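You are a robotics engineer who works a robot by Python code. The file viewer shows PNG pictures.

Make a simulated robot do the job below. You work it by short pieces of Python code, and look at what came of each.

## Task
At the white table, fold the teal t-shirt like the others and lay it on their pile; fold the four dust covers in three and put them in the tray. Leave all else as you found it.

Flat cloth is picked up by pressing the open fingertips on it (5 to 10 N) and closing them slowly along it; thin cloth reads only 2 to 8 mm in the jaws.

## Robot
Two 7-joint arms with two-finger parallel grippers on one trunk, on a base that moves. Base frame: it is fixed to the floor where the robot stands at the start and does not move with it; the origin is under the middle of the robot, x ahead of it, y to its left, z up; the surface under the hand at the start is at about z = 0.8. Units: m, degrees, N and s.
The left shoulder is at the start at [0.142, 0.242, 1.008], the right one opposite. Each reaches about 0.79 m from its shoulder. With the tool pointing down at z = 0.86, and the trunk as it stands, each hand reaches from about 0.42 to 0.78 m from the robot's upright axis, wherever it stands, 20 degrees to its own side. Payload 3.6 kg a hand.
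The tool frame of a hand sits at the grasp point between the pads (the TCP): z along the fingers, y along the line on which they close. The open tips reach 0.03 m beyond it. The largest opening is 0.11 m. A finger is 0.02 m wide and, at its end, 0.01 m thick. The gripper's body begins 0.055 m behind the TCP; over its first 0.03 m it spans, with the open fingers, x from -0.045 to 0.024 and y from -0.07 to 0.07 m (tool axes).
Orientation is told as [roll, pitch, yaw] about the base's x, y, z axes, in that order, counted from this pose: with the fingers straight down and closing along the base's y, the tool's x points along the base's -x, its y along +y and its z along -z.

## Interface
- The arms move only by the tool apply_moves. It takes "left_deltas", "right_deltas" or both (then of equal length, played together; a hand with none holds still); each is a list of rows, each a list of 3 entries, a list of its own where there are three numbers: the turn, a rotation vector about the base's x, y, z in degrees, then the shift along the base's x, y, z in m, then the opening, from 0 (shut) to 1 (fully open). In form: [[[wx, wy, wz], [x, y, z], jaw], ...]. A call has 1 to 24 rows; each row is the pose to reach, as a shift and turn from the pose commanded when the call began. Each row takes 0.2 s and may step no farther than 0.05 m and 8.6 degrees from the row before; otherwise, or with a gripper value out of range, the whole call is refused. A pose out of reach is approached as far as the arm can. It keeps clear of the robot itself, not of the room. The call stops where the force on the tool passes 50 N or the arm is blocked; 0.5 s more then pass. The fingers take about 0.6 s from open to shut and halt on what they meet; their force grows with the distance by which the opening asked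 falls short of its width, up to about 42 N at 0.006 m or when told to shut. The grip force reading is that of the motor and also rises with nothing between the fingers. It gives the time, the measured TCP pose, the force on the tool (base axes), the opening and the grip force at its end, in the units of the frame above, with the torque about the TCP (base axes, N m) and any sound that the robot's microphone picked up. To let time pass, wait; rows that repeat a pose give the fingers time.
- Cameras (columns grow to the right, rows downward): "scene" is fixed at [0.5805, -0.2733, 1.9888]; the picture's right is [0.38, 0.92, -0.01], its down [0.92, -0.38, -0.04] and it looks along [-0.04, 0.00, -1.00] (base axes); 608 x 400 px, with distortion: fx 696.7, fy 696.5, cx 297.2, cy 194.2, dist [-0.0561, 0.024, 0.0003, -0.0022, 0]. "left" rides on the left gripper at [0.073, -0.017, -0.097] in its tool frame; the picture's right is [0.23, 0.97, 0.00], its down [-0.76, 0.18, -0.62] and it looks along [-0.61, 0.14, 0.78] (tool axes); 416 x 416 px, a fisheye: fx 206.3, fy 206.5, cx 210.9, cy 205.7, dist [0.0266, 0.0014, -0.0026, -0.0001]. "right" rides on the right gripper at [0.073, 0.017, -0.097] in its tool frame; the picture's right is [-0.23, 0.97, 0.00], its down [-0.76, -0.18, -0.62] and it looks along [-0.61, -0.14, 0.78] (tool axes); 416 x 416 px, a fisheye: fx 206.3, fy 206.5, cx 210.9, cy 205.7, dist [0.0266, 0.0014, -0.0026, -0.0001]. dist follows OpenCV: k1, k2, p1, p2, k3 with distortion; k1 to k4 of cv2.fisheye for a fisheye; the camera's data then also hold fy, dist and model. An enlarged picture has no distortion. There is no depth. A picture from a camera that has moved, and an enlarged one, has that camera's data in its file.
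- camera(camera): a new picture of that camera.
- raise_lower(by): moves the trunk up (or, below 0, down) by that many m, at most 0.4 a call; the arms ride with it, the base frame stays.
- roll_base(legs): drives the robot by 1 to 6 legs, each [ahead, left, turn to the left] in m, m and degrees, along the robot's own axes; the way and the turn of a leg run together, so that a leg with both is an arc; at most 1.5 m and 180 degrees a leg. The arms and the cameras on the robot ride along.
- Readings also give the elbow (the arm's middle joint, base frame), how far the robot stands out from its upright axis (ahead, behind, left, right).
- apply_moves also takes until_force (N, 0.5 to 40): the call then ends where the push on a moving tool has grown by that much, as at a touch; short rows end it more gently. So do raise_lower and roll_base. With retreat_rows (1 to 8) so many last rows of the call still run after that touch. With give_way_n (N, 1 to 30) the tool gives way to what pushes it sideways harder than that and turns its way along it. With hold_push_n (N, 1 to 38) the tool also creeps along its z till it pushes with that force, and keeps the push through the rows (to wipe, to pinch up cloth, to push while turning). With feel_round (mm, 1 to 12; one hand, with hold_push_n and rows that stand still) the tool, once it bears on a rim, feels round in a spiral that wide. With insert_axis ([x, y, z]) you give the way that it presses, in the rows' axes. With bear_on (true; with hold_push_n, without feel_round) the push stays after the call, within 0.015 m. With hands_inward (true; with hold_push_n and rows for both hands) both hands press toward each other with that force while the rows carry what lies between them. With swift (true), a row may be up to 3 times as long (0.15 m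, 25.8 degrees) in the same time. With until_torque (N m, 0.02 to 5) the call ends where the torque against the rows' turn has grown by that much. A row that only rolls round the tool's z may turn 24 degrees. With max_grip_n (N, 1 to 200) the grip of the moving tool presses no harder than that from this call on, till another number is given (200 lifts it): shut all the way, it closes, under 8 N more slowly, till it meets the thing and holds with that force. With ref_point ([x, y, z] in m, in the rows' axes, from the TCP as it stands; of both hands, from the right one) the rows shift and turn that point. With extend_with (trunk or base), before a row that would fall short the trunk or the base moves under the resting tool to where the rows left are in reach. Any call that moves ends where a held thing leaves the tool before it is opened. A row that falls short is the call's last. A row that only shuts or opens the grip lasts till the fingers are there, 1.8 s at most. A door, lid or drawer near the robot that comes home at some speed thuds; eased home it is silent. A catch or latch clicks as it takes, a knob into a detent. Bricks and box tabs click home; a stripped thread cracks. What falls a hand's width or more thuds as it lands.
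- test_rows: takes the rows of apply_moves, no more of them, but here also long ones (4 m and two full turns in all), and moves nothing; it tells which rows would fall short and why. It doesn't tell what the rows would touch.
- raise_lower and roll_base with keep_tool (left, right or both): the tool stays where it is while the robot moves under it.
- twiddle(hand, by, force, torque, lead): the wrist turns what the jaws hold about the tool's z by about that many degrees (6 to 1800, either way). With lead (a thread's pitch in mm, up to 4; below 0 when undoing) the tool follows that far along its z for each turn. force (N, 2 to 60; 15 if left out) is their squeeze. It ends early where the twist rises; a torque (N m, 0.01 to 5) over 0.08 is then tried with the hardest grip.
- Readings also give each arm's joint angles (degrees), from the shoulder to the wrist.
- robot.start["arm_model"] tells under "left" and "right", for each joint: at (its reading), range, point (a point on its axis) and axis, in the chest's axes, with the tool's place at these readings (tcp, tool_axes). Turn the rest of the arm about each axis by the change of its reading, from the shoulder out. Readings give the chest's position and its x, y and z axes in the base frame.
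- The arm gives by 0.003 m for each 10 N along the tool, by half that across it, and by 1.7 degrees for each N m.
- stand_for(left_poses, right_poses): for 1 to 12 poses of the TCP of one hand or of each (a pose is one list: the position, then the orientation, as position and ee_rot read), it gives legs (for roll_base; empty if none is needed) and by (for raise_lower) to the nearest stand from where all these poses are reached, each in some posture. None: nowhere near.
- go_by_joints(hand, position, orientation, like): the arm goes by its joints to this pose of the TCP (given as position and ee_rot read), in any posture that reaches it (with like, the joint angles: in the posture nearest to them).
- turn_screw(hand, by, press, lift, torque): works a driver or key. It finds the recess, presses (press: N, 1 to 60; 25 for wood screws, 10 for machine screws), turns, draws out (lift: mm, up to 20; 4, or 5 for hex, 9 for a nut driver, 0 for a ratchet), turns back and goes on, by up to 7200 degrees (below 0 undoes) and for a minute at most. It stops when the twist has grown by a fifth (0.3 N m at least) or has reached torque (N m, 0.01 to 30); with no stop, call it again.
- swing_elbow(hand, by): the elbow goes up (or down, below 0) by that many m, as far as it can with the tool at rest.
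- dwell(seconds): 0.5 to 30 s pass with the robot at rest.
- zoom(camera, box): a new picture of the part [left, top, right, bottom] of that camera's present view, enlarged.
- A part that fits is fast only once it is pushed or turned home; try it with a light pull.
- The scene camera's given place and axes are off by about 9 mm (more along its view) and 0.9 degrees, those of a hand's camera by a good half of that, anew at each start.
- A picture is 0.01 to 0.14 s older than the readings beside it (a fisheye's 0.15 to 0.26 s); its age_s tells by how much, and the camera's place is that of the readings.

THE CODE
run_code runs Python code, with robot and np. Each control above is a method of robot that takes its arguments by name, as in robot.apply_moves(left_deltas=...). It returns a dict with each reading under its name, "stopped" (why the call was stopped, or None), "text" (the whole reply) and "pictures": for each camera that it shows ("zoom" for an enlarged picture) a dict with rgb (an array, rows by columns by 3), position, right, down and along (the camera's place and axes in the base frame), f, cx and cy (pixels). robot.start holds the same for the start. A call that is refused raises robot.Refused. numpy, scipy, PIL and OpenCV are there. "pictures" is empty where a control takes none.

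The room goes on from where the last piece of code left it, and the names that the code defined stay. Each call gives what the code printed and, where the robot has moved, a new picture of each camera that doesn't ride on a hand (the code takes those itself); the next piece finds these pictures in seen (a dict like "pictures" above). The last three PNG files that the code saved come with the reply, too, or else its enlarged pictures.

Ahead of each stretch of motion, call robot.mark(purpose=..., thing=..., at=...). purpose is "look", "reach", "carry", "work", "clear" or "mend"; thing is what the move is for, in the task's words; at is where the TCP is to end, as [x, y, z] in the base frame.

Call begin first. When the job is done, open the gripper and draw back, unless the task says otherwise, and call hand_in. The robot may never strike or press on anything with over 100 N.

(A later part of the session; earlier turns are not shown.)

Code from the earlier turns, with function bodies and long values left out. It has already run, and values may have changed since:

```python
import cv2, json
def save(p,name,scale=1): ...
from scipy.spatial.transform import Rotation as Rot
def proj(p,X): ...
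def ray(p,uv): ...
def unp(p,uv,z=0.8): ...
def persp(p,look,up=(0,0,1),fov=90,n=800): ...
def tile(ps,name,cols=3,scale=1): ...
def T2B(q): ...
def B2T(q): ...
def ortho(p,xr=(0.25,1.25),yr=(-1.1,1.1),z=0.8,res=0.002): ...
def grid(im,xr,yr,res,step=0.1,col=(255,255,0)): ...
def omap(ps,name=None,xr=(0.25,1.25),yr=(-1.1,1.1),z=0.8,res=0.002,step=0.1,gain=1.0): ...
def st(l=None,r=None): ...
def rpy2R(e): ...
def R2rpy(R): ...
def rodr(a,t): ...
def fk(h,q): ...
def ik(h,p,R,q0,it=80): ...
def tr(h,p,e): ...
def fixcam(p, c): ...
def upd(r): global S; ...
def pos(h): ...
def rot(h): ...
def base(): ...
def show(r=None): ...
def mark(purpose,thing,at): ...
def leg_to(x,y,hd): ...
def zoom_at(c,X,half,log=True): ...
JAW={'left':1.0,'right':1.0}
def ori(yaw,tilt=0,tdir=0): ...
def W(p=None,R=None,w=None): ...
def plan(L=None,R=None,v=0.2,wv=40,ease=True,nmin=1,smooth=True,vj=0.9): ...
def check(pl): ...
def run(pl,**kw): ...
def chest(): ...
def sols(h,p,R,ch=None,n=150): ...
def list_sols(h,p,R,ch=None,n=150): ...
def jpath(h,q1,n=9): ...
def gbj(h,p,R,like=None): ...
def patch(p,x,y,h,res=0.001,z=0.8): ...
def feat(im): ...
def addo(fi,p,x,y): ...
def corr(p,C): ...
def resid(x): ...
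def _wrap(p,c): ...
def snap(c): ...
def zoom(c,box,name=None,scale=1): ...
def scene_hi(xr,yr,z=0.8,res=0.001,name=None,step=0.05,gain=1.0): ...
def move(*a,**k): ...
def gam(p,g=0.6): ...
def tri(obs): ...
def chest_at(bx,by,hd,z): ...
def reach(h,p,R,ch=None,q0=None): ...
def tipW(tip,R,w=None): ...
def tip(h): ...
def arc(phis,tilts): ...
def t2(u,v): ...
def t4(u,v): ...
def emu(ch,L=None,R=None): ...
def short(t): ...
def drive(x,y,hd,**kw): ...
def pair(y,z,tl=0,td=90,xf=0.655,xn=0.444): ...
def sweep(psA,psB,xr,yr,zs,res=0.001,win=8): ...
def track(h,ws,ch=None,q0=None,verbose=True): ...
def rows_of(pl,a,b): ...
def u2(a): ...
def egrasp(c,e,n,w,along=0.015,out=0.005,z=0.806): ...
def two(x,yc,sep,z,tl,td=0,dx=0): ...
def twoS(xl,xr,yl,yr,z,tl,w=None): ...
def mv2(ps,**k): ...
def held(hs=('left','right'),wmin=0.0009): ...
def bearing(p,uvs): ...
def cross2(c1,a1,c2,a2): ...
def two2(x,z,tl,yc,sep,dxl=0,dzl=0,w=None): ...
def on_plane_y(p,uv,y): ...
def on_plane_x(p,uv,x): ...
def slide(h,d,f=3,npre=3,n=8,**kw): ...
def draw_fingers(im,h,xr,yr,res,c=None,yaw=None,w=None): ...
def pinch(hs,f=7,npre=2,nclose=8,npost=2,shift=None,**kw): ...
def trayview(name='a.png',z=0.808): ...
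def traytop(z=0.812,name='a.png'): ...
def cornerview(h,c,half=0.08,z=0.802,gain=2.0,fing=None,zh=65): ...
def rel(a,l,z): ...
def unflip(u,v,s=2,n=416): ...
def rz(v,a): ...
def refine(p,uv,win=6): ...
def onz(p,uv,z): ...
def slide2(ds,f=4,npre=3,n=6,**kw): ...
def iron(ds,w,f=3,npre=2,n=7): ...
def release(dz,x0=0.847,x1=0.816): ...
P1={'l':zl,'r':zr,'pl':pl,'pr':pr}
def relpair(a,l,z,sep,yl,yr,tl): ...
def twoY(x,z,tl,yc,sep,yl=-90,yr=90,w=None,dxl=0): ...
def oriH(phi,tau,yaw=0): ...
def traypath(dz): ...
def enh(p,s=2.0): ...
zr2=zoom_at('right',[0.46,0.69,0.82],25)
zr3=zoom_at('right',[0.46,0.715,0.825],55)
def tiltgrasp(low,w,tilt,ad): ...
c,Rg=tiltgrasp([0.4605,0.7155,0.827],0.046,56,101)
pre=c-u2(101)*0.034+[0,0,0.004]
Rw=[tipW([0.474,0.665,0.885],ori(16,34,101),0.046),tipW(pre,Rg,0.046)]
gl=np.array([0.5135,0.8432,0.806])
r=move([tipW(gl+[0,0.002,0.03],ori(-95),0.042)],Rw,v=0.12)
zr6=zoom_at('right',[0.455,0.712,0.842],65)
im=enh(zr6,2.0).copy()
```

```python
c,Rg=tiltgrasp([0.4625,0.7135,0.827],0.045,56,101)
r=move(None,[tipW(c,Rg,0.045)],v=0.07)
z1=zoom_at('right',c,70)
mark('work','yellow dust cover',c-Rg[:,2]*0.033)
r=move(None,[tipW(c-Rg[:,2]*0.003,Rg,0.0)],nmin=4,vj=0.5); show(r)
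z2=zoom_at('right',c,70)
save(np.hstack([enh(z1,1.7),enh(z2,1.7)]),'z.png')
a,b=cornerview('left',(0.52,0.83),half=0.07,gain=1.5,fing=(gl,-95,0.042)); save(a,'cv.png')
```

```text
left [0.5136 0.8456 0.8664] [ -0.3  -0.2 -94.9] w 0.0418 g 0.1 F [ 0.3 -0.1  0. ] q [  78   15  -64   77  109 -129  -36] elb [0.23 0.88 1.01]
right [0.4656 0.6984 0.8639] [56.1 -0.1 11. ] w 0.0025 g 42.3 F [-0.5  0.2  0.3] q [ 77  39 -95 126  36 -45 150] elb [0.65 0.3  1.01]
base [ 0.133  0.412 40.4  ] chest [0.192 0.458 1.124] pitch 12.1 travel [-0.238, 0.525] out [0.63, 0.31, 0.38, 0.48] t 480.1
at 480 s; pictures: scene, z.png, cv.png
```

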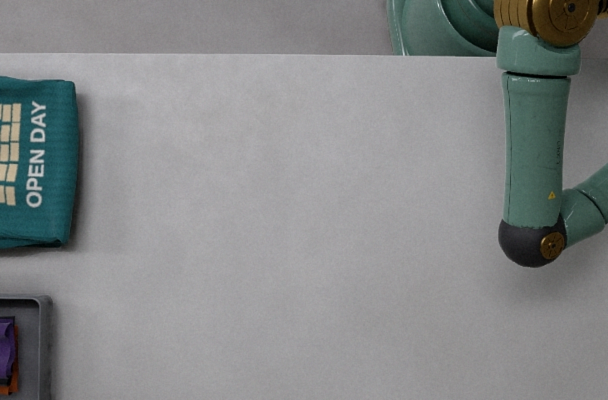

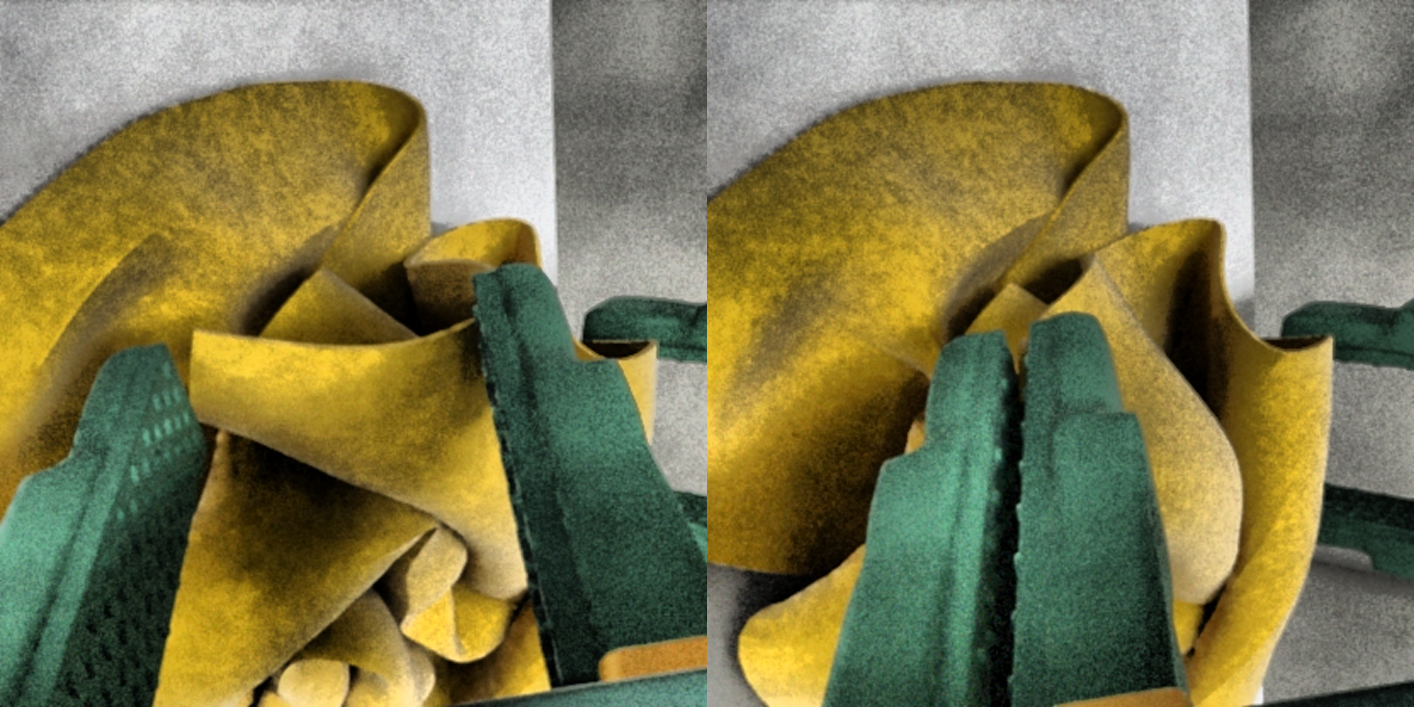

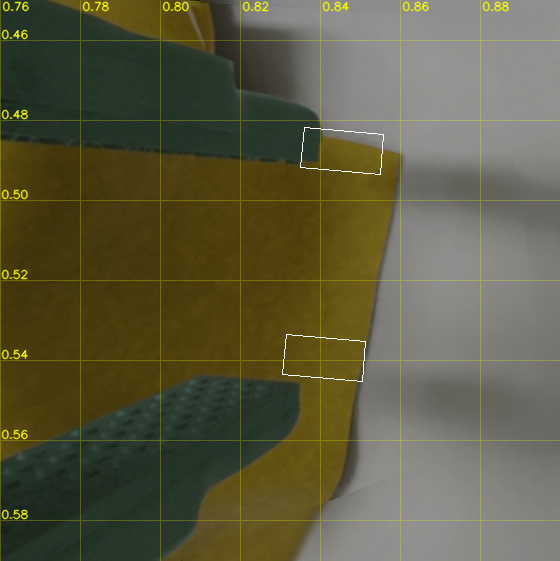

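```python
gl=np.array([0.513,0.8445,0.806])
r=move([tipW(gl,ori(-96),0.041)],None,v=0.08)
mark('work','yellow dust cover',gl+[0.01,0,0.025])
r=pinch(['left'],f=7,shift={'left':u2(-6)*0.010}); show(r)
save(np.hstack([enh(zoom_at('left',tip('left'),80),1.5),enh(zoom_at('right',tip('right'),80),1.5)]),'z.png')
```

```text
left [0.5221 0.8429 0.8318] [  0.2   0.3 -96.2] w 0.0025 g 16.9 F [-1.2  0.3  7.7] q [  74   13  -63   73  101 -123  -43] elb [0.24 0.87 0.99]
right [0.465  0.6982 0.8645] [56.1 -0.2 11. ] w 0.0025 g 41.7 F [-0.2  0.5  0.3] q [ 77  39 -95 126  36 -45 150] elb [0.65 0.3  1.01]
base [ 0.133  0.412 40.4  ] chest [0.191 0.458 1.125] pitch 12.0 travel [-0.238, 0.525] out [0.64, 0.31, 0.36, 0.48] t 485.2
at 485 s; pictures: scene, z.png
```

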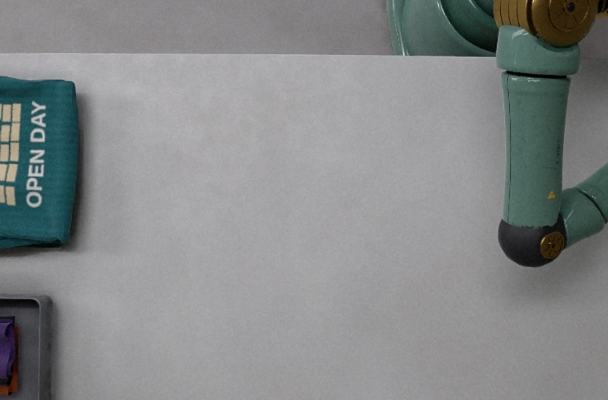

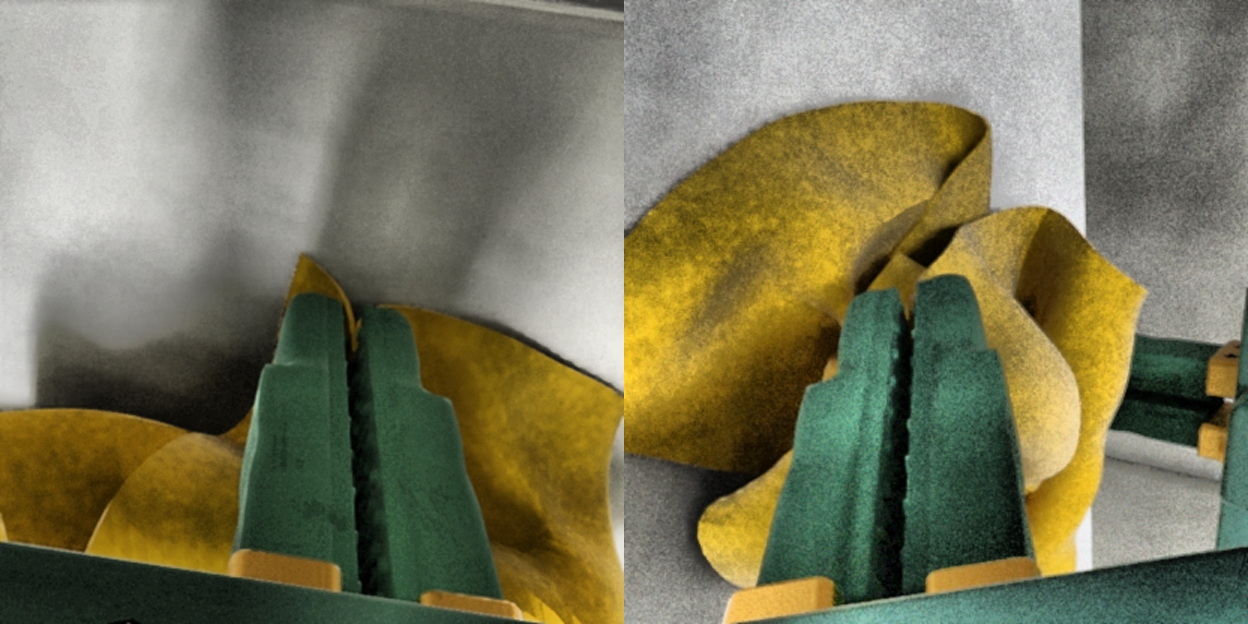

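```python
hd=base()[2]; Rz=lambda a:Rot.from_euler('z',a,degrees=True).as_matrix()
def oriHR(phi,tau,yaw=0): return Rot.from_euler('y',phi,degrees=True).as_matrix()@ori(-yaw,tau,90)
L=[tipW([0.525,0.86,0.92],ori(-90)),tipW(rel(0.59,0.08,1.06),ori(-90+hd-12,10,hd)),tipW(rel(0.66,0.115,1.18),ori(-90+hd,22,hd))]
Rr=[tipW([0.49,0.70,0.94],Rz(14)@oriHR(0,56,12)),tipW(rel(0.55,-0.125,1.06),Rz(hd-12)@oriHR(-8,58,45)),tipW(rel(0.66,-0.13,1.18),Rz(hd)@oriHR(-15,62,72))]
move(L,Rr,dry=True); track('right',Rr); track('left',L)
print([round(float(np.linalg.norm((a[0]+a[1][:,2]*0.03)-(b[0]+b[1][:,2]*0.03))),3) for a,b in zip(L,Rr)])
```

```text
13 rows: every row is in reach
([94, 48, -94, 132, 61, -42, 149], 0.0)
([109, 58, -89, 105, 141, -52, 101], 0.0)
([111, 31, -72, 49, 164, -95, 116], 0.0)
([89, 14, -64, 72, 122, -137, -27], 0.0)
([109, 16, -71, 75, 134, -136, 7], 0.0)
([120, 10, -64, 52, 121, -136, -1], 0.0)
[0.165, 0.209, 0.245]
at 485 s; pictures: scene
```

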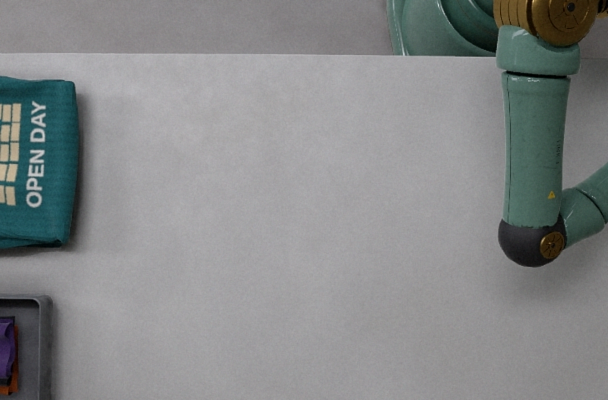

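```python
mark('carry','yellow dust cover',[0.80,0.0,1.21])
r=move(L,Rr,v=0.2); held()
pl0=snap('left'); pr0=snap('right')
r=drive(0.15,0.0,0); held(); show(r)
pl=snap('left'); pr=snap('right')
save(np.hstack([gam(pl,0.7),gam(pr,0.7)]),'h0.png')
c=(tip('left')+tip('right'))/2
save(gam(zoom_at('scene',c-[0,0,0.05],105),0.8),'zs.png'); print(tip('left'),tip('right'))
```

```text
left [0.8013 0.0871 1.2043] [ 21.8   0.1 -91.3] w 0.0025 g 16.7 F [ 0.  -0.1 -0.1] q [ 120   10  -67   52  123 -134   -1] elb [0.54 0.25 1.23]
right [ 0.8026 -0.1833  1.1927] [ 48.2  46.8 -42.4] w 0.0025 g 41.6 F [0.3 0.5 0.3] q [108  30 -63  50 158 -98 120] elb [ 0.51 -0.4   1.16]
base [ 0.147 -0.017 -1.2  ] chest [ 0.224 -0.016  1.124] pitch 12.1 travel [-0.238, 0.525] out [0.71, 0.3, 0.35, 0.44] t 492.6
[0.8124302  0.08685205 1.17644547] [ 0.8068883  -0.15697552  1.17901181]
at 494 s; pictures: scene, h0.png, zs.png
```

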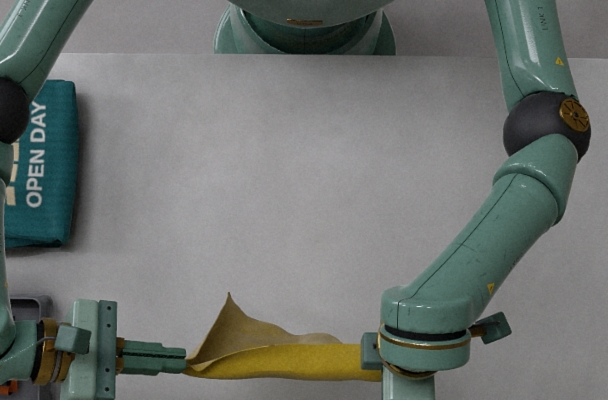

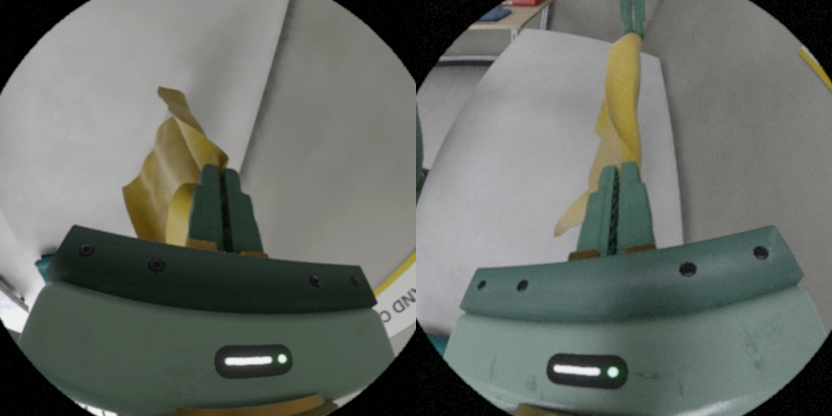

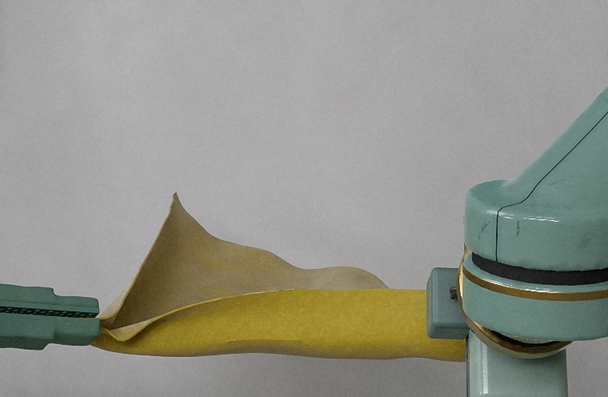

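```python
yc=-0.03
L=[tipW([0.822,yc+0.133,1.165],ori(-90,25,0))]; Rr=[tipW([0.816,yc-0.135,1.165],oriHR(-15,55,72))]
mark('work','yellow dust cover',[0.81,yc+0.133,1.19])
r=move(L,Rr,v=0.04); held(); show(r)
pl=snap('left'); pr=snap('right')
save(np.hstack([gam(zoom('left',[100,60,300,260]),0.7),gam(zoom('right',[100,60,300,260]),0.7)]),'h0.png')
c=(tip('left')+tip('right'))/2
save(gam(zoom_at('scene',c-[0,0,0.05],105),0.8),'zs.png'); print(tip('left'),tip('right'))
```

```text
left [0.8093 0.1032 1.1921] [ 24.8   0.2 -90. ] w 0.0025 g 16.0 F [-0.2 -0.1 -0.1] q [ 118   14  -66   58  118 -130   -2] elb [0.54 0.27 1.22]
right [ 0.8104 -0.1899  1.1821] [ 41.5  42.3 -47.7] w 0.0025 g 41.9 F [-0.2  0.6  0.2] q [ 108   26  -60   45  152 -105  123] elb [ 0.52 -0.38  1.17]
base [ 0.147 -0.017 -1.2  ] chest [ 0.224 -0.016  1.124] pitch 12.1 travel [-0.238, 0.525] out [0.72, 0.3, 0.37, 0.43] t 496.2
[0.8218857  0.1032882  1.16486684] [ 0.81489925 -0.16532207  1.16548147]
at 498 s; pictures: scene, h0.png, zs.png
```

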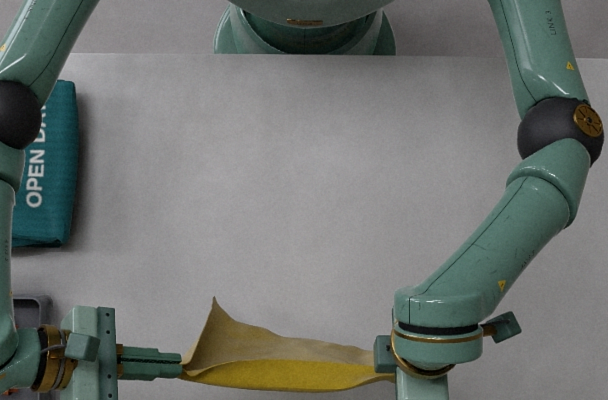

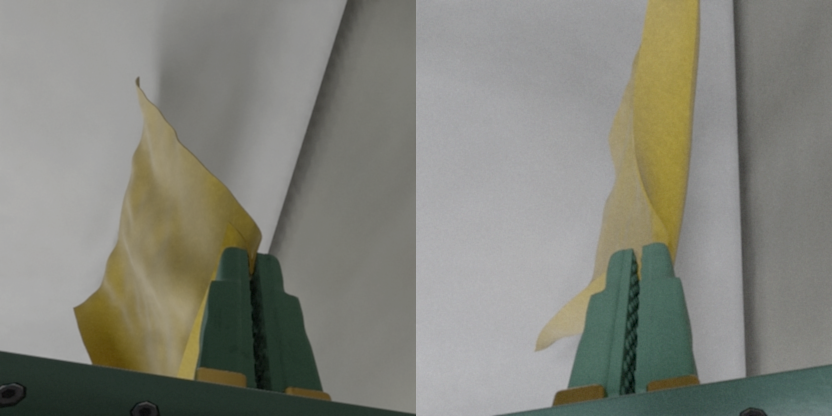

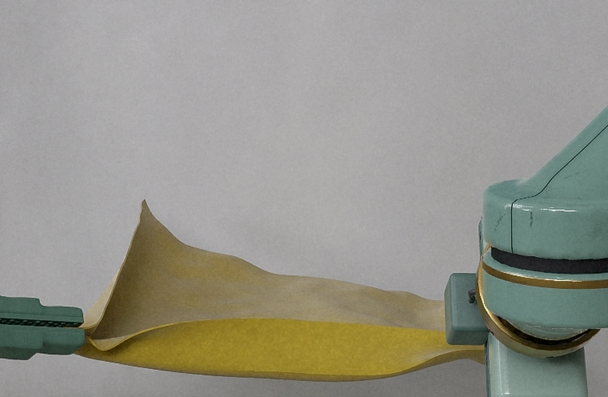

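```python
h_=0.140
pts=[(0.825,1.125,oriHR(-15,55,68),25),(0.74,1.03,oriHR(-8,52,48),20),(0.625,0.92,oriHR(0,47,20),11),(0.535,0.845,oriHR(0,42,5),5),(0.507,0.815,oriHR(0,40,0),2)]
Rr=[tipW([x-0.006*(i/4),yc-h_,z],R) for i,(x,z,R,t) in enumerate(pts)]
L=[tipW([x+0.006+0.003*i,yc+h_,z-0.0015*i],ori(-90,t,0)) for i,(x,z,R,t) in enumerate(pts)]
mark('work','yellow dust cover',[0.513,yc,0.84])
r=move(L,Rr,v=0.2); held(); show(r)
save(np.hstack([gam(zoom_at('left',tip('left'),110),0.7),gam(zoom_at('right',tip('right'),110),0.7)]),'h.png')
im=scene_hi((0.43,0.91),(-0.27,0.21),res=0.0006,name='s.png',gain=1.2)
```

```text
left [0.5238 0.1096 0.8381] [  2.3   0.  -89.8] w 0.0028 g 17.0 F [-0.1  0.1  1.3] q [  80   40  -87  130  105 -113   38] elb [0.49 0.4  1.03]
right [ 0.5013 -0.1893  0.8379] [40.1 -0.1 -0.1] w 0.0025 g 41.8 F [-0.2  0.8  0.6] q [ 34  63 -43 131 105 -73  68] elb [ 0.31 -0.53  0.98]
base [ 0.147 -0.017 -1.2  ] chest [ 0.223 -0.016  1.124] pitch 12.1 travel [-0.238, 0.525] out [0.43, 0.3, 0.48, 0.58] t 502.6
at 503 s; pictures: scene, h.png, s.png
```

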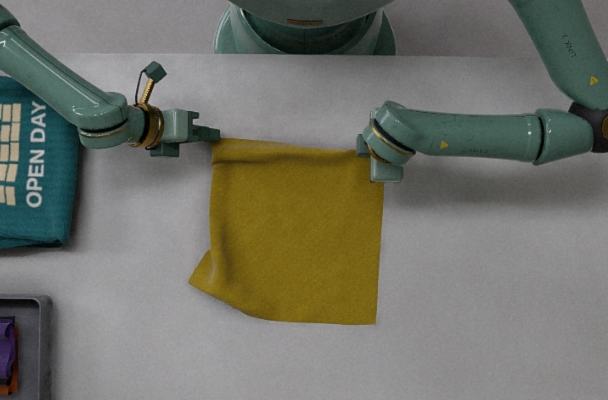

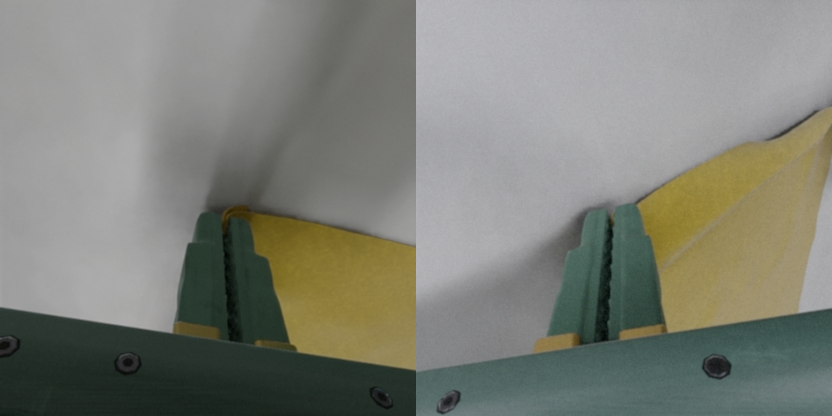

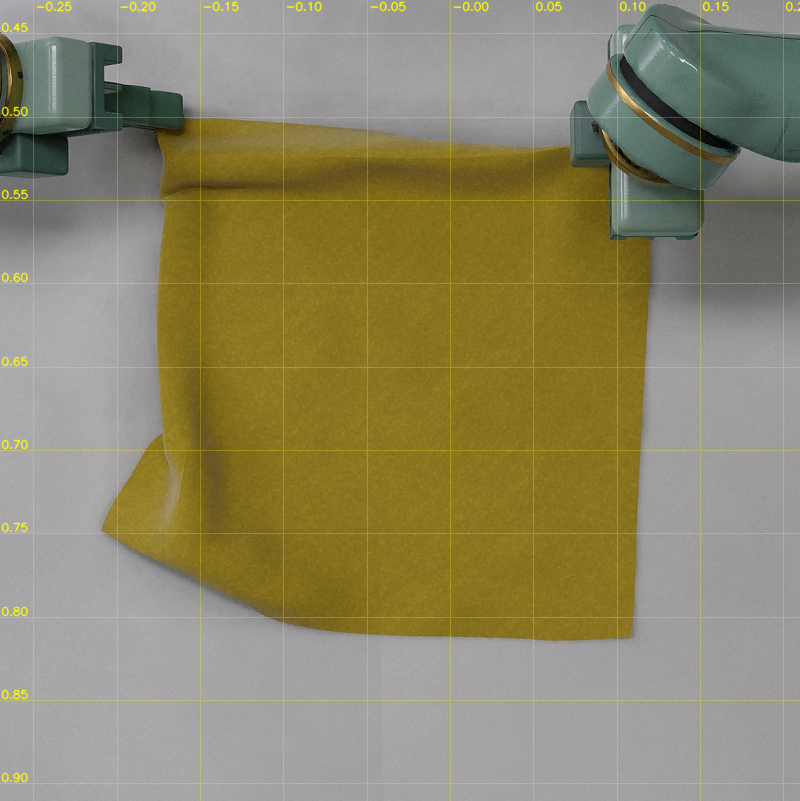

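```python
mark('mend','yellow dust cover',[0.77,-0.05,0.885])
gl=egrasp((0.8125,0.109),-90,180,0.042,along=0.018,out=-0.0065)
gr=egrasp((0.748,-0.21),65,155,0.038,along=0.013,out=-0.0065)
L=[tipW([0.524,yc+h_,0.809],ori(-90,2,0),0.018),tipW([0.51,yc+h_+0.005,0.85],ori(-90),0.03),tipW([0.65,0.10,0.875],ori(-90),0.042),tipW(gl+[0,0,0.045],ori(-90),0.042)]
Rr=[tipW([0.501,yc-h_-0.003,0.816],oriHR(0,40,0),0.018),tipW([0.505,yc-h_-0.045,0.835],oriHR(0,33,0),0.022),tipW([0.62,-0.215,0.875],oriHR(0,12,-35),0.038),tipW(gr+[0,0,0.045],ori(65),0.038)]
r=move(L,Rr,v=0.18,wv=42)
a,b=cornerview('left',(0.785,0.09),half=0.07,gain=1.4,fing=(gl,-90,0.042)); c,d=cornerview('right',(0.72,-0.18),half=0.07,gain=1.4,fing=(gr,65,0.038))
tile([c,enh(zoom_at('right',[0.715,-0.18,0.805],65),1.35),a],'cv.png',3,1.0)
im=scene_hi((0.43,0.91),(-0.27,0.21),res=0.0007,name='s.png',gain=1.2)
```

```text
at 506 s; pictures: scene, cv.png, s.png
```

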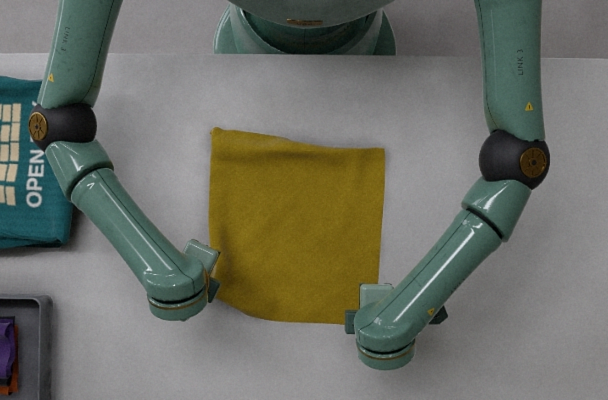

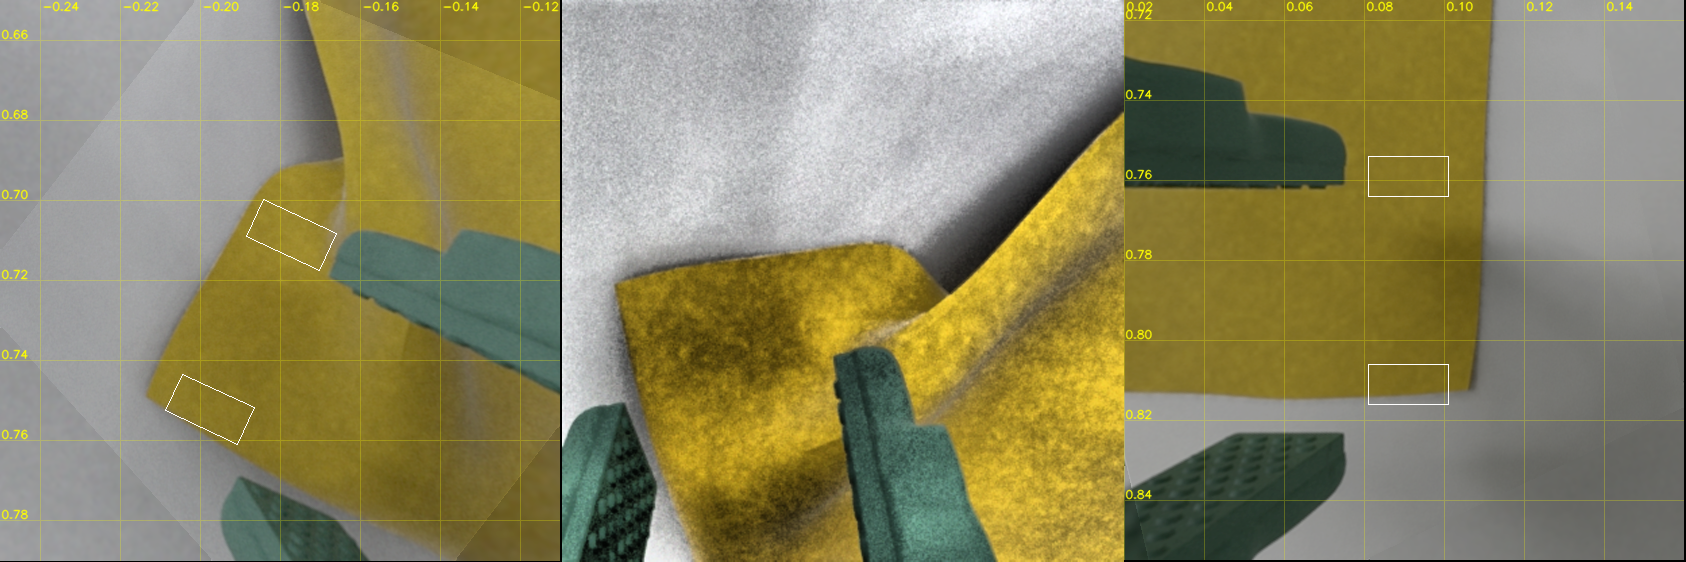

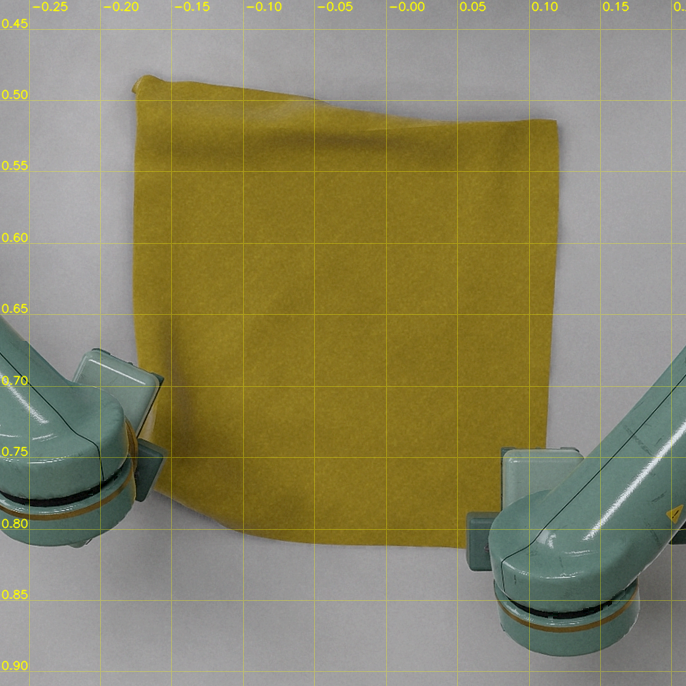

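```python
gr=egrasp((0.749,-0.2135),63,153,0.038,along=0.0125,out=-0.0055)
gl=egrasp((0.8125,0.107),-90,180,0.042,along=0.016,out=-0.006)
r=move([tipW(gl,ori(-90),0.042)],[tipW(gr,ori(63),0.038)],v=0.1)
mark('work','yellow dust cover',gl+[0,0,0.025])
r=pinch(['left','right'],f=7); show(r); held()
yc=-0.04; sp=0.298
seq=[(tipW([0.775,0.095,0.90],ori(-92)),tipW([0.735,-0.188,0.90],ori(72))),two2(0.66,1.08,10,yc,0.29),two2(0.495,1.16,22,yc,sp)]
r=mv2(seq,v=0.22); held(); show(r)
pl=snap('left'); pr=snap('right')
save(np.hstack([gam(zoom('left',[100,60,300,260]),0.7),gam(zoom('right',[100,60,300,260]),0.7)]),'h0.png')
save(gam(zoom_at('scene',[0.495,yc,1.1],100),0.8),'zs.png')
```

```text
left [0.7852 0.0907 0.8311] [  0.3  -0.2 -90.1] w 0.0028 g 13.1 F [ 0.  -1.3  6.8] q [  84   12  -74   54  104 -108  -15] elb [0.55 0.26 1.03]
right [ 0.7332 -0.1907  0.8327] [ 0.2 -0.5 62.9] w 0.0031 g 11.9 F [-0.5  1.6  6.8] q [  71   21  -54   75  101 -127   22] elb [ 0.5  -0.36  0.98]
base [ 0.147 -0.017 -1.2  ] chest [ 0.223 -0.016  1.124] pitch 12.0 travel [-0.238, 0.525] out [0.69, 0.3, 0.36, 0.41] t 514.5
left [0.4844 0.1095 1.184 ] [ 22.1   0.3 -89.8] w 0.0022 g 10.4 F [-0.  -3.5 -0.3] q [ 146   38  -78  129  162 -123   48] elb [0.44 0.39 1.31]
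right [ 0.4831 -0.1895  1.1834] [-22.3   0.1  90. ] w 0.0022 g 9.6 F [ 0.1  3.4 -0.5] q [ 142   46  -74  131  164 -128   44] elb [ 0.41 -0.47  1.28]
base [ 0.147 -0.017 -1.2  ] chest [ 0.224 -0.016  1.124] pitch 12.1 travel [-0.238, 0.525] out [0.37, 0.3, 0.48, 0.51] t 517.6
at 520 s; pictures: scene, h0.png, zs.png
```

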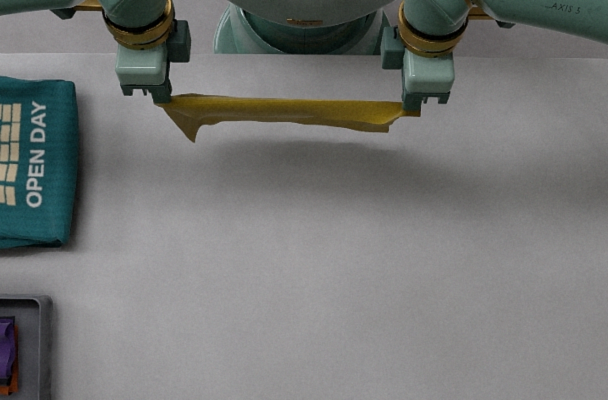

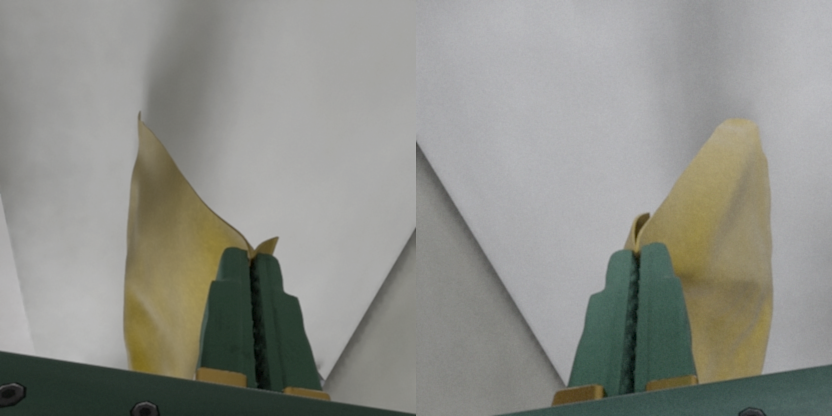

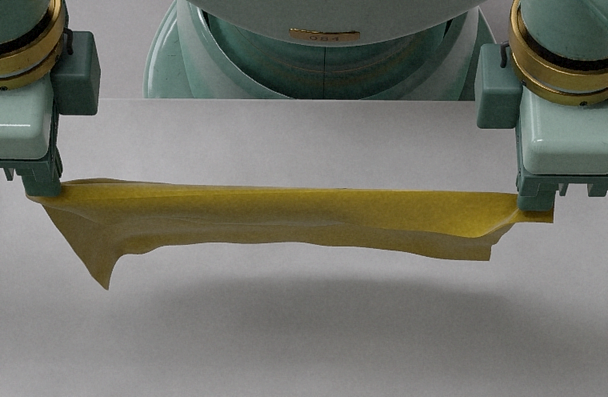

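```python
sp=0.292
lay=[two2(0.505,1.108,20,yc,sp),two2(0.60,1.025,15,yc,sp),two2(0.72,0.92,10,yc,sp),two2(0.805,0.85,7,yc,sp),two2(0.822,0.83,6,yc,sp),two2(0.819,0.809,4,yc,sp)]
mark('work','yellow dust cover',[0.817,yc,0.84])
r=mv2(lay,v=0.2); held(); show(r)
im=scene_hi((0.43,0.91),(-0.27,0.21),res=0.0006,name='s.png',gain=1.2)
```

```text
left [0.8169 0.1059 0.8386] [  3.9   0.1 -89.8] w 0.0022 g 10.5 F [ 0.1 -0.4  0.1] q [  86   11  -72   46   99 -104  -22] elb [0.55 0.25 1.04]
right [ 0.8174 -0.1859  0.8392] [-3.8  0.2 90.2] w 0.0025 g 9.6 F [-0.4 -0.1  1.2] q [  86   11  -70   43   97 -104  -29] elb [ 0.54 -0.3   1.04]
base [ 0.147 -0.017 -1.2  ] chest [ 0.223 -0.016  1.124] pitch 12.1 travel [-0.238, 0.525] out [0.73, 0.3, 0.35, 0.35] t 523.4
at 523 s; pictures: scene, s.png
```

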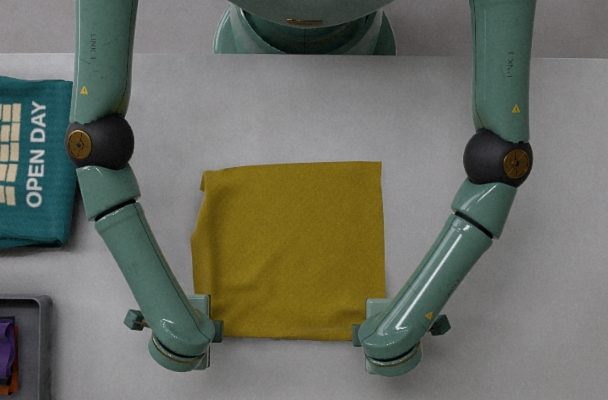

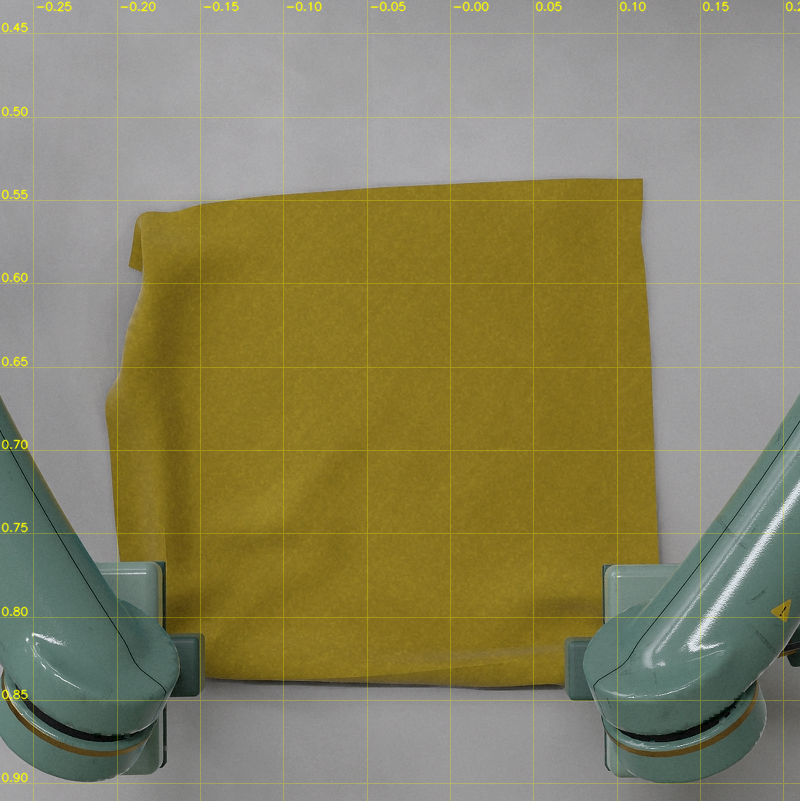

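```python
mark('mend','yellow dust cover',[0.60,-0.20,0.87])
seq=[two2(0.82,0.808,4,yc,sp,w=0.022),two2(0.812,0.85,3,yc,sp,w=0.03),(tipW([0.648,0.105,0.84],ori(-90),0.044),tipW([0.595,-0.205,0.84],ori(90),0.0))]
r=mv2(seq,v=0.18)
a,b=cornerview('left',(0.62,0.105),half=0.1,gain=1.4); c,d=cornerview('right',(0.60,-0.19),half=0.07,gain=1.4)
zA=zoom_at('right',[0.60,-0.19,0.805],65)
tile([c,enh(zA,1.35),a],'cv.png',3,1.0)
im=scene_hi((0.48,0.89),(-0.27,0.21),res=0.0006,name='s.png',gain=1.2,step=0.02)
```

```text
at 526 s; pictures: scene, cv.png, s.png
```

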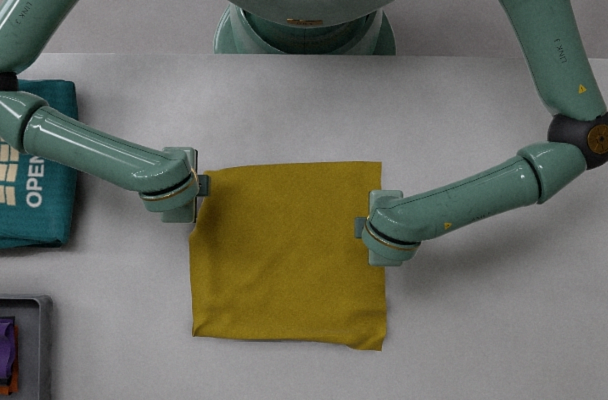

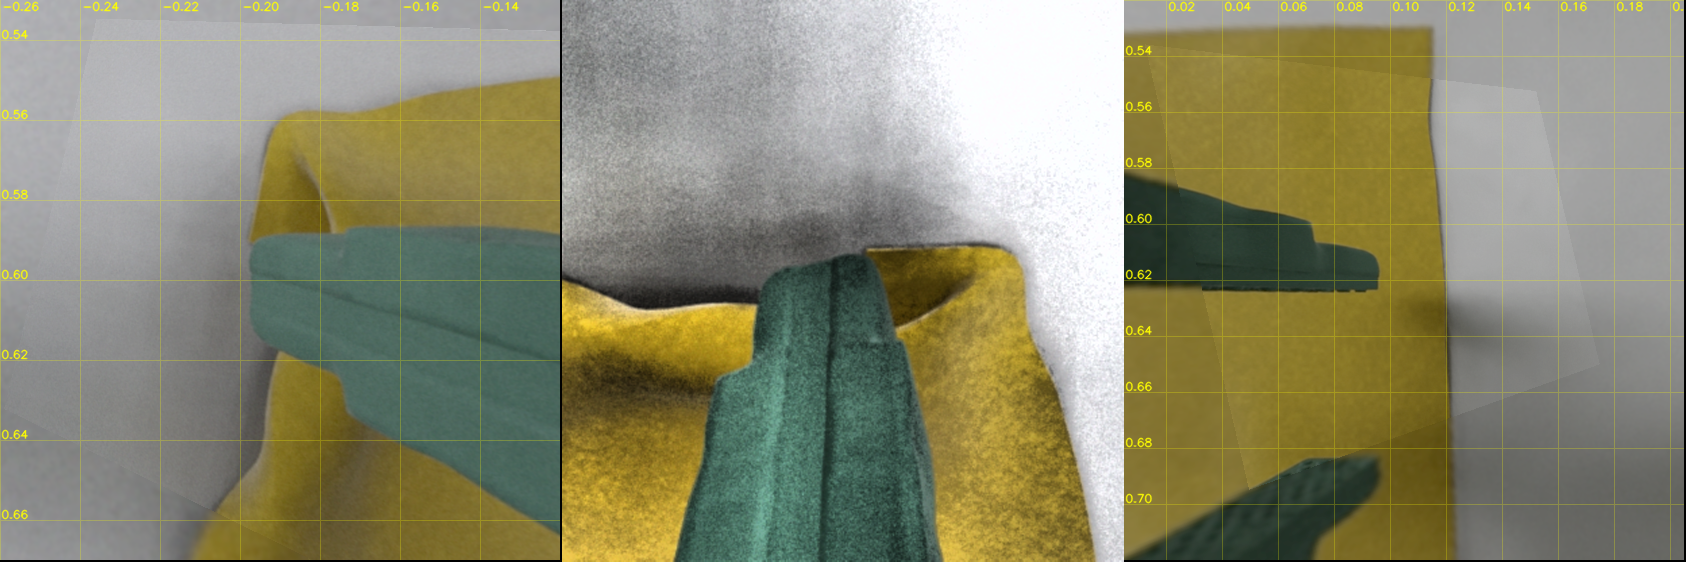

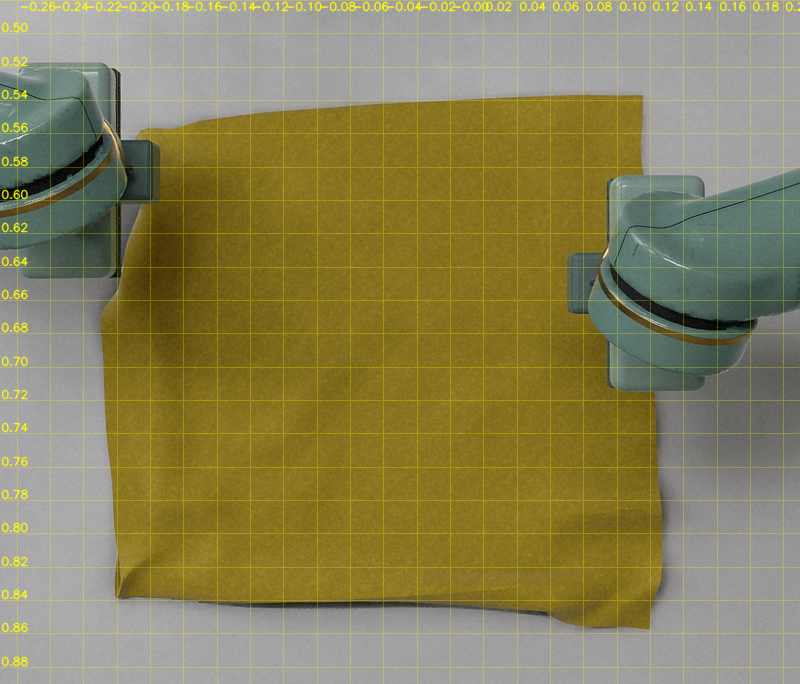

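```python
gl=np.array([0.641,0.1035,0.805])
move([tipW(gl,ori(-89),0.044)],[tipW([0.584,-0.2,0.818],ori(95),0.0),tipW([0.583,-0.1985,0.8045],ori(96),0.0)],v=0.08)
n=7; rowsR=[[[0,0,0],[0,0,0],0.0]]*3; 
for a in np.linspace(0,1,n+1)[1:]:
    v0=np.array([0.025,-0.0135,0]); d=rz(v0,-72*a)-v0+np.array([-0.008,-0.006,0])*a
    rowsR.append([[0,0,float(-52*a)],[float(x) for x in T2B(d)],0.0])
rowsL=[[[0,0,0],[0,0,0],JAW['left']]]*len(rowsR)
print(np.round(d,4))
r=upd(robot.apply_moves(left_deltas=rowsL,right_deltas=rowsR,hold_push_n=4)); show(r)
r=move(None,[tipW(tip('right')+[0.005,-0.002,0.022],ori(52),0.008),tipW([0.648,-0.197,0.845],ori(90),0.044)],v=0.14,wv=42)
c,d=cornerview('right',(0.62,-0.19),half=0.1,gain=1.4); zA=zoom_at('right',[0.60,-0.19,0.805],80)
tile([c,enh(zA,1.35)],'cv.png',2,1.0)
im=scene_hi((0.48,0.89),(-0.27,0.21),res=0.0006,name='s.png',gain=1.2,step=0.02)
```

```text
[-0.0381 -0.0204  0.    ]
left [0.6416 0.1026 0.8316] [ -0.1   0.  -89.2] w 0.0443 g 0.0 F [0.7 0.2 4.3] q [  80   32  -80  102  108 -112   16] elb [0.51 0.36 1.02]
right [ 0.5451 -0.2184  0.8321] [ 0.2 -0.4 44.2] w 0.0 g 32.2 F [0.7 0.3 3.9] q [  78   51  -83  126  106 -108   63] elb [ 0.43 -0.49  1.03]
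base [ 0.147 -0.017 -1.2  ] chest [ 0.223 -0.016  1.124] pitch 12.1 travel [-0.238, 0.525] out [0.55, 0.3, 0.45, 0.53] t 529.7
at 532 s; pictures: scene, cv.png, s.png
```

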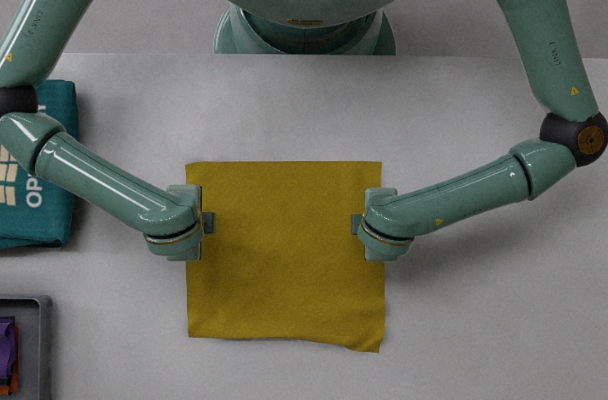

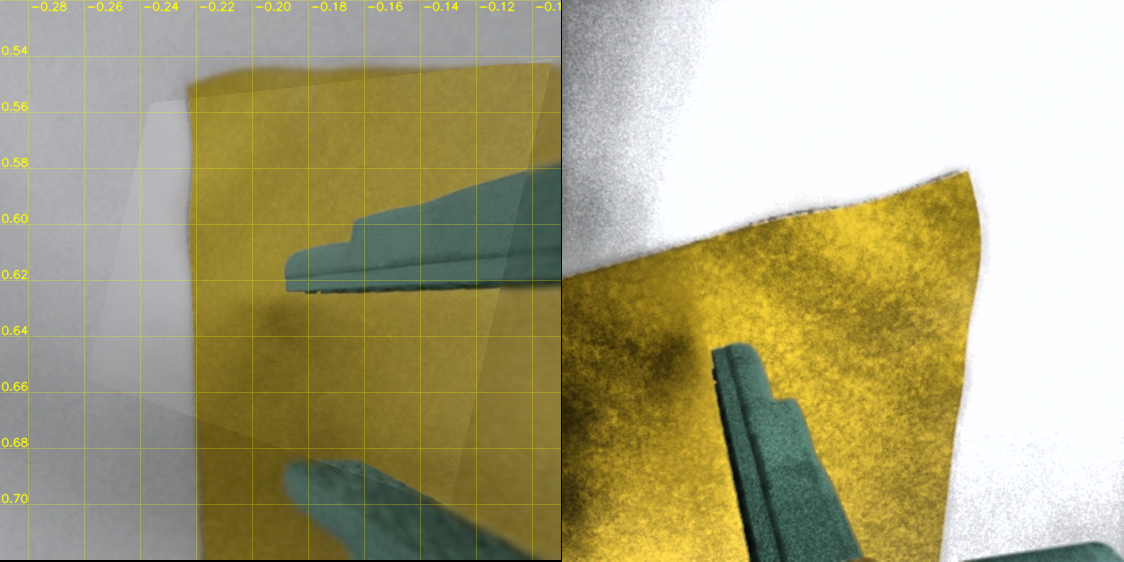

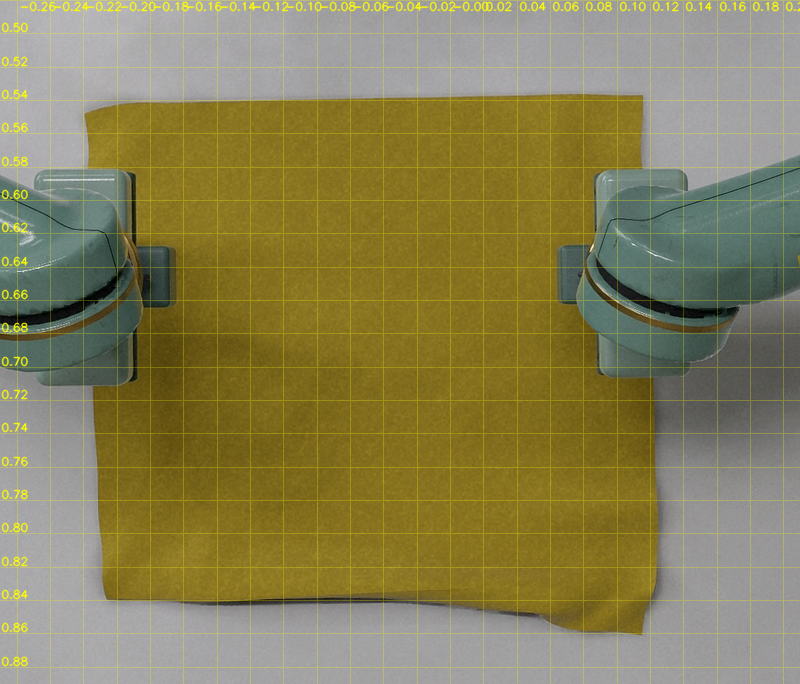

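```python
gr=np.array([0.651,-0.205,0.806])
mark('reach','yellow dust cover',gr+[0,0,0.03])
move(None,[tipW(gr+[0,0,0.018],ori(91),0.044),tipW(gr,ori(91),0.044)],v=0.1)
mark('work','yellow dust cover',gr+[0,0,0.025])
r=pinch(['left','right'],f=7); show(r); held()
sp=round(float(np.linalg.norm((tip('left')-tip('right'))[:2])),4); print(sp)
mark('carry','yellow dust cover',[0.734,-0.11,1.15])
r=mv2([two2(0.655,0.87,0,-0.053,sp),two2(0.71,1.0,2,-0.08,sp),two2(0.736,1.12,3,-0.11,sp+0.001)],v=0.2); held(); show(r)
save(np.hstack([gam(zoom_at('left',tip('left')-[0,0,0.15],70),0.7),gam(zoom_at('right',tip('right')-[0,0,0.15],70),0.7)]),'h.png')
save(gam(zoom_at('scene',[0.736,-0.11,1.05],100),0.8),'zs.png')
```

```text
left [0.6412 0.1022 0.8318] [  0.    0.1 -89. ] w 0.0031 g 5.2 F [-0.4 -1.6  8.3] q [  80   32  -80  102  108 -112   17] elb [0.51 0.36 1.02]
right [ 0.6513 -0.2044  0.8327] [-0.3 -0.1 90.7] w 0.0 g 1.8 F [-1.1  1.9  6.2] q [  76   38  -74  100  108 -114    5] elb [ 0.47 -0.43  1.01]
base [ 0.147 -0.017 -1.2  ] chest [ 0.222 -0.016  1.124] pitch 12.0 travel [-0.238, 0.525] out [0.56, 0.3, 0.45, 0.48] t 540.4
left [0.6412 0.1022 0.8318] [  0.    0.1 -89. ] w 0.0031 g 5.2 F [-0.4 -1.6  8.3] q [  80   32  -80  102  108 -112   17] elb [0.51 0.36 1.02]
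right [ 0.6513 -0.2044  0.8327] [-0.3 -0.1 90.7] w 0.0 g 1.8 F [-1.1  1.9  6.2] q [  76   38  -74  100  108 -114    5] elb [ 0.47 -0.43  1.01]
base [ 0.147 -0.017 -1.2  ] chest [ 0.222 -0.016  1.124] pitch 12.0 travel [-0.238, 0.525] out [0.56, 0.3, 0.45, 0.48] t 540.4
Traceback (most recent call last):
  File "code176", line 6, in <module>
    r=pinch(['left','right'],f=7); show(r); held()
                                            ~~~~^^
  File "code70", line 4, in held
    if bad: show(); raise RuntimeError('nothing in jaws: '+str(bad))
                    ^^^^^^^^^^^^^^^^^^^^^^^^^^^^^^^^^^^^^^^^^^^^^^^^
RuntimeError: nothing in jaws: ['right']
at 540 s; pictures: scene
```

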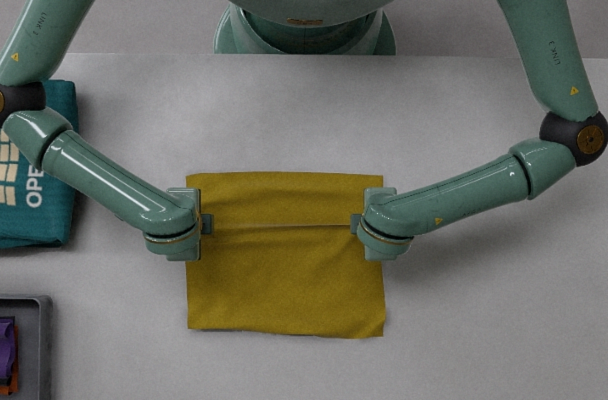

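```python
save(np.hstack([enh(zoom_at('left',tip('left'),70),1.7),enh(zoom_at('right',tip('right'),70),1.7)]),'h.png')
im=scene_hi((0.48,0.89),(-0.27,0.21),res=0.0006,name='s.png',gain=1.2,step=0.02)
```

```text
at 540 s; pictures: h.png, s.png
```

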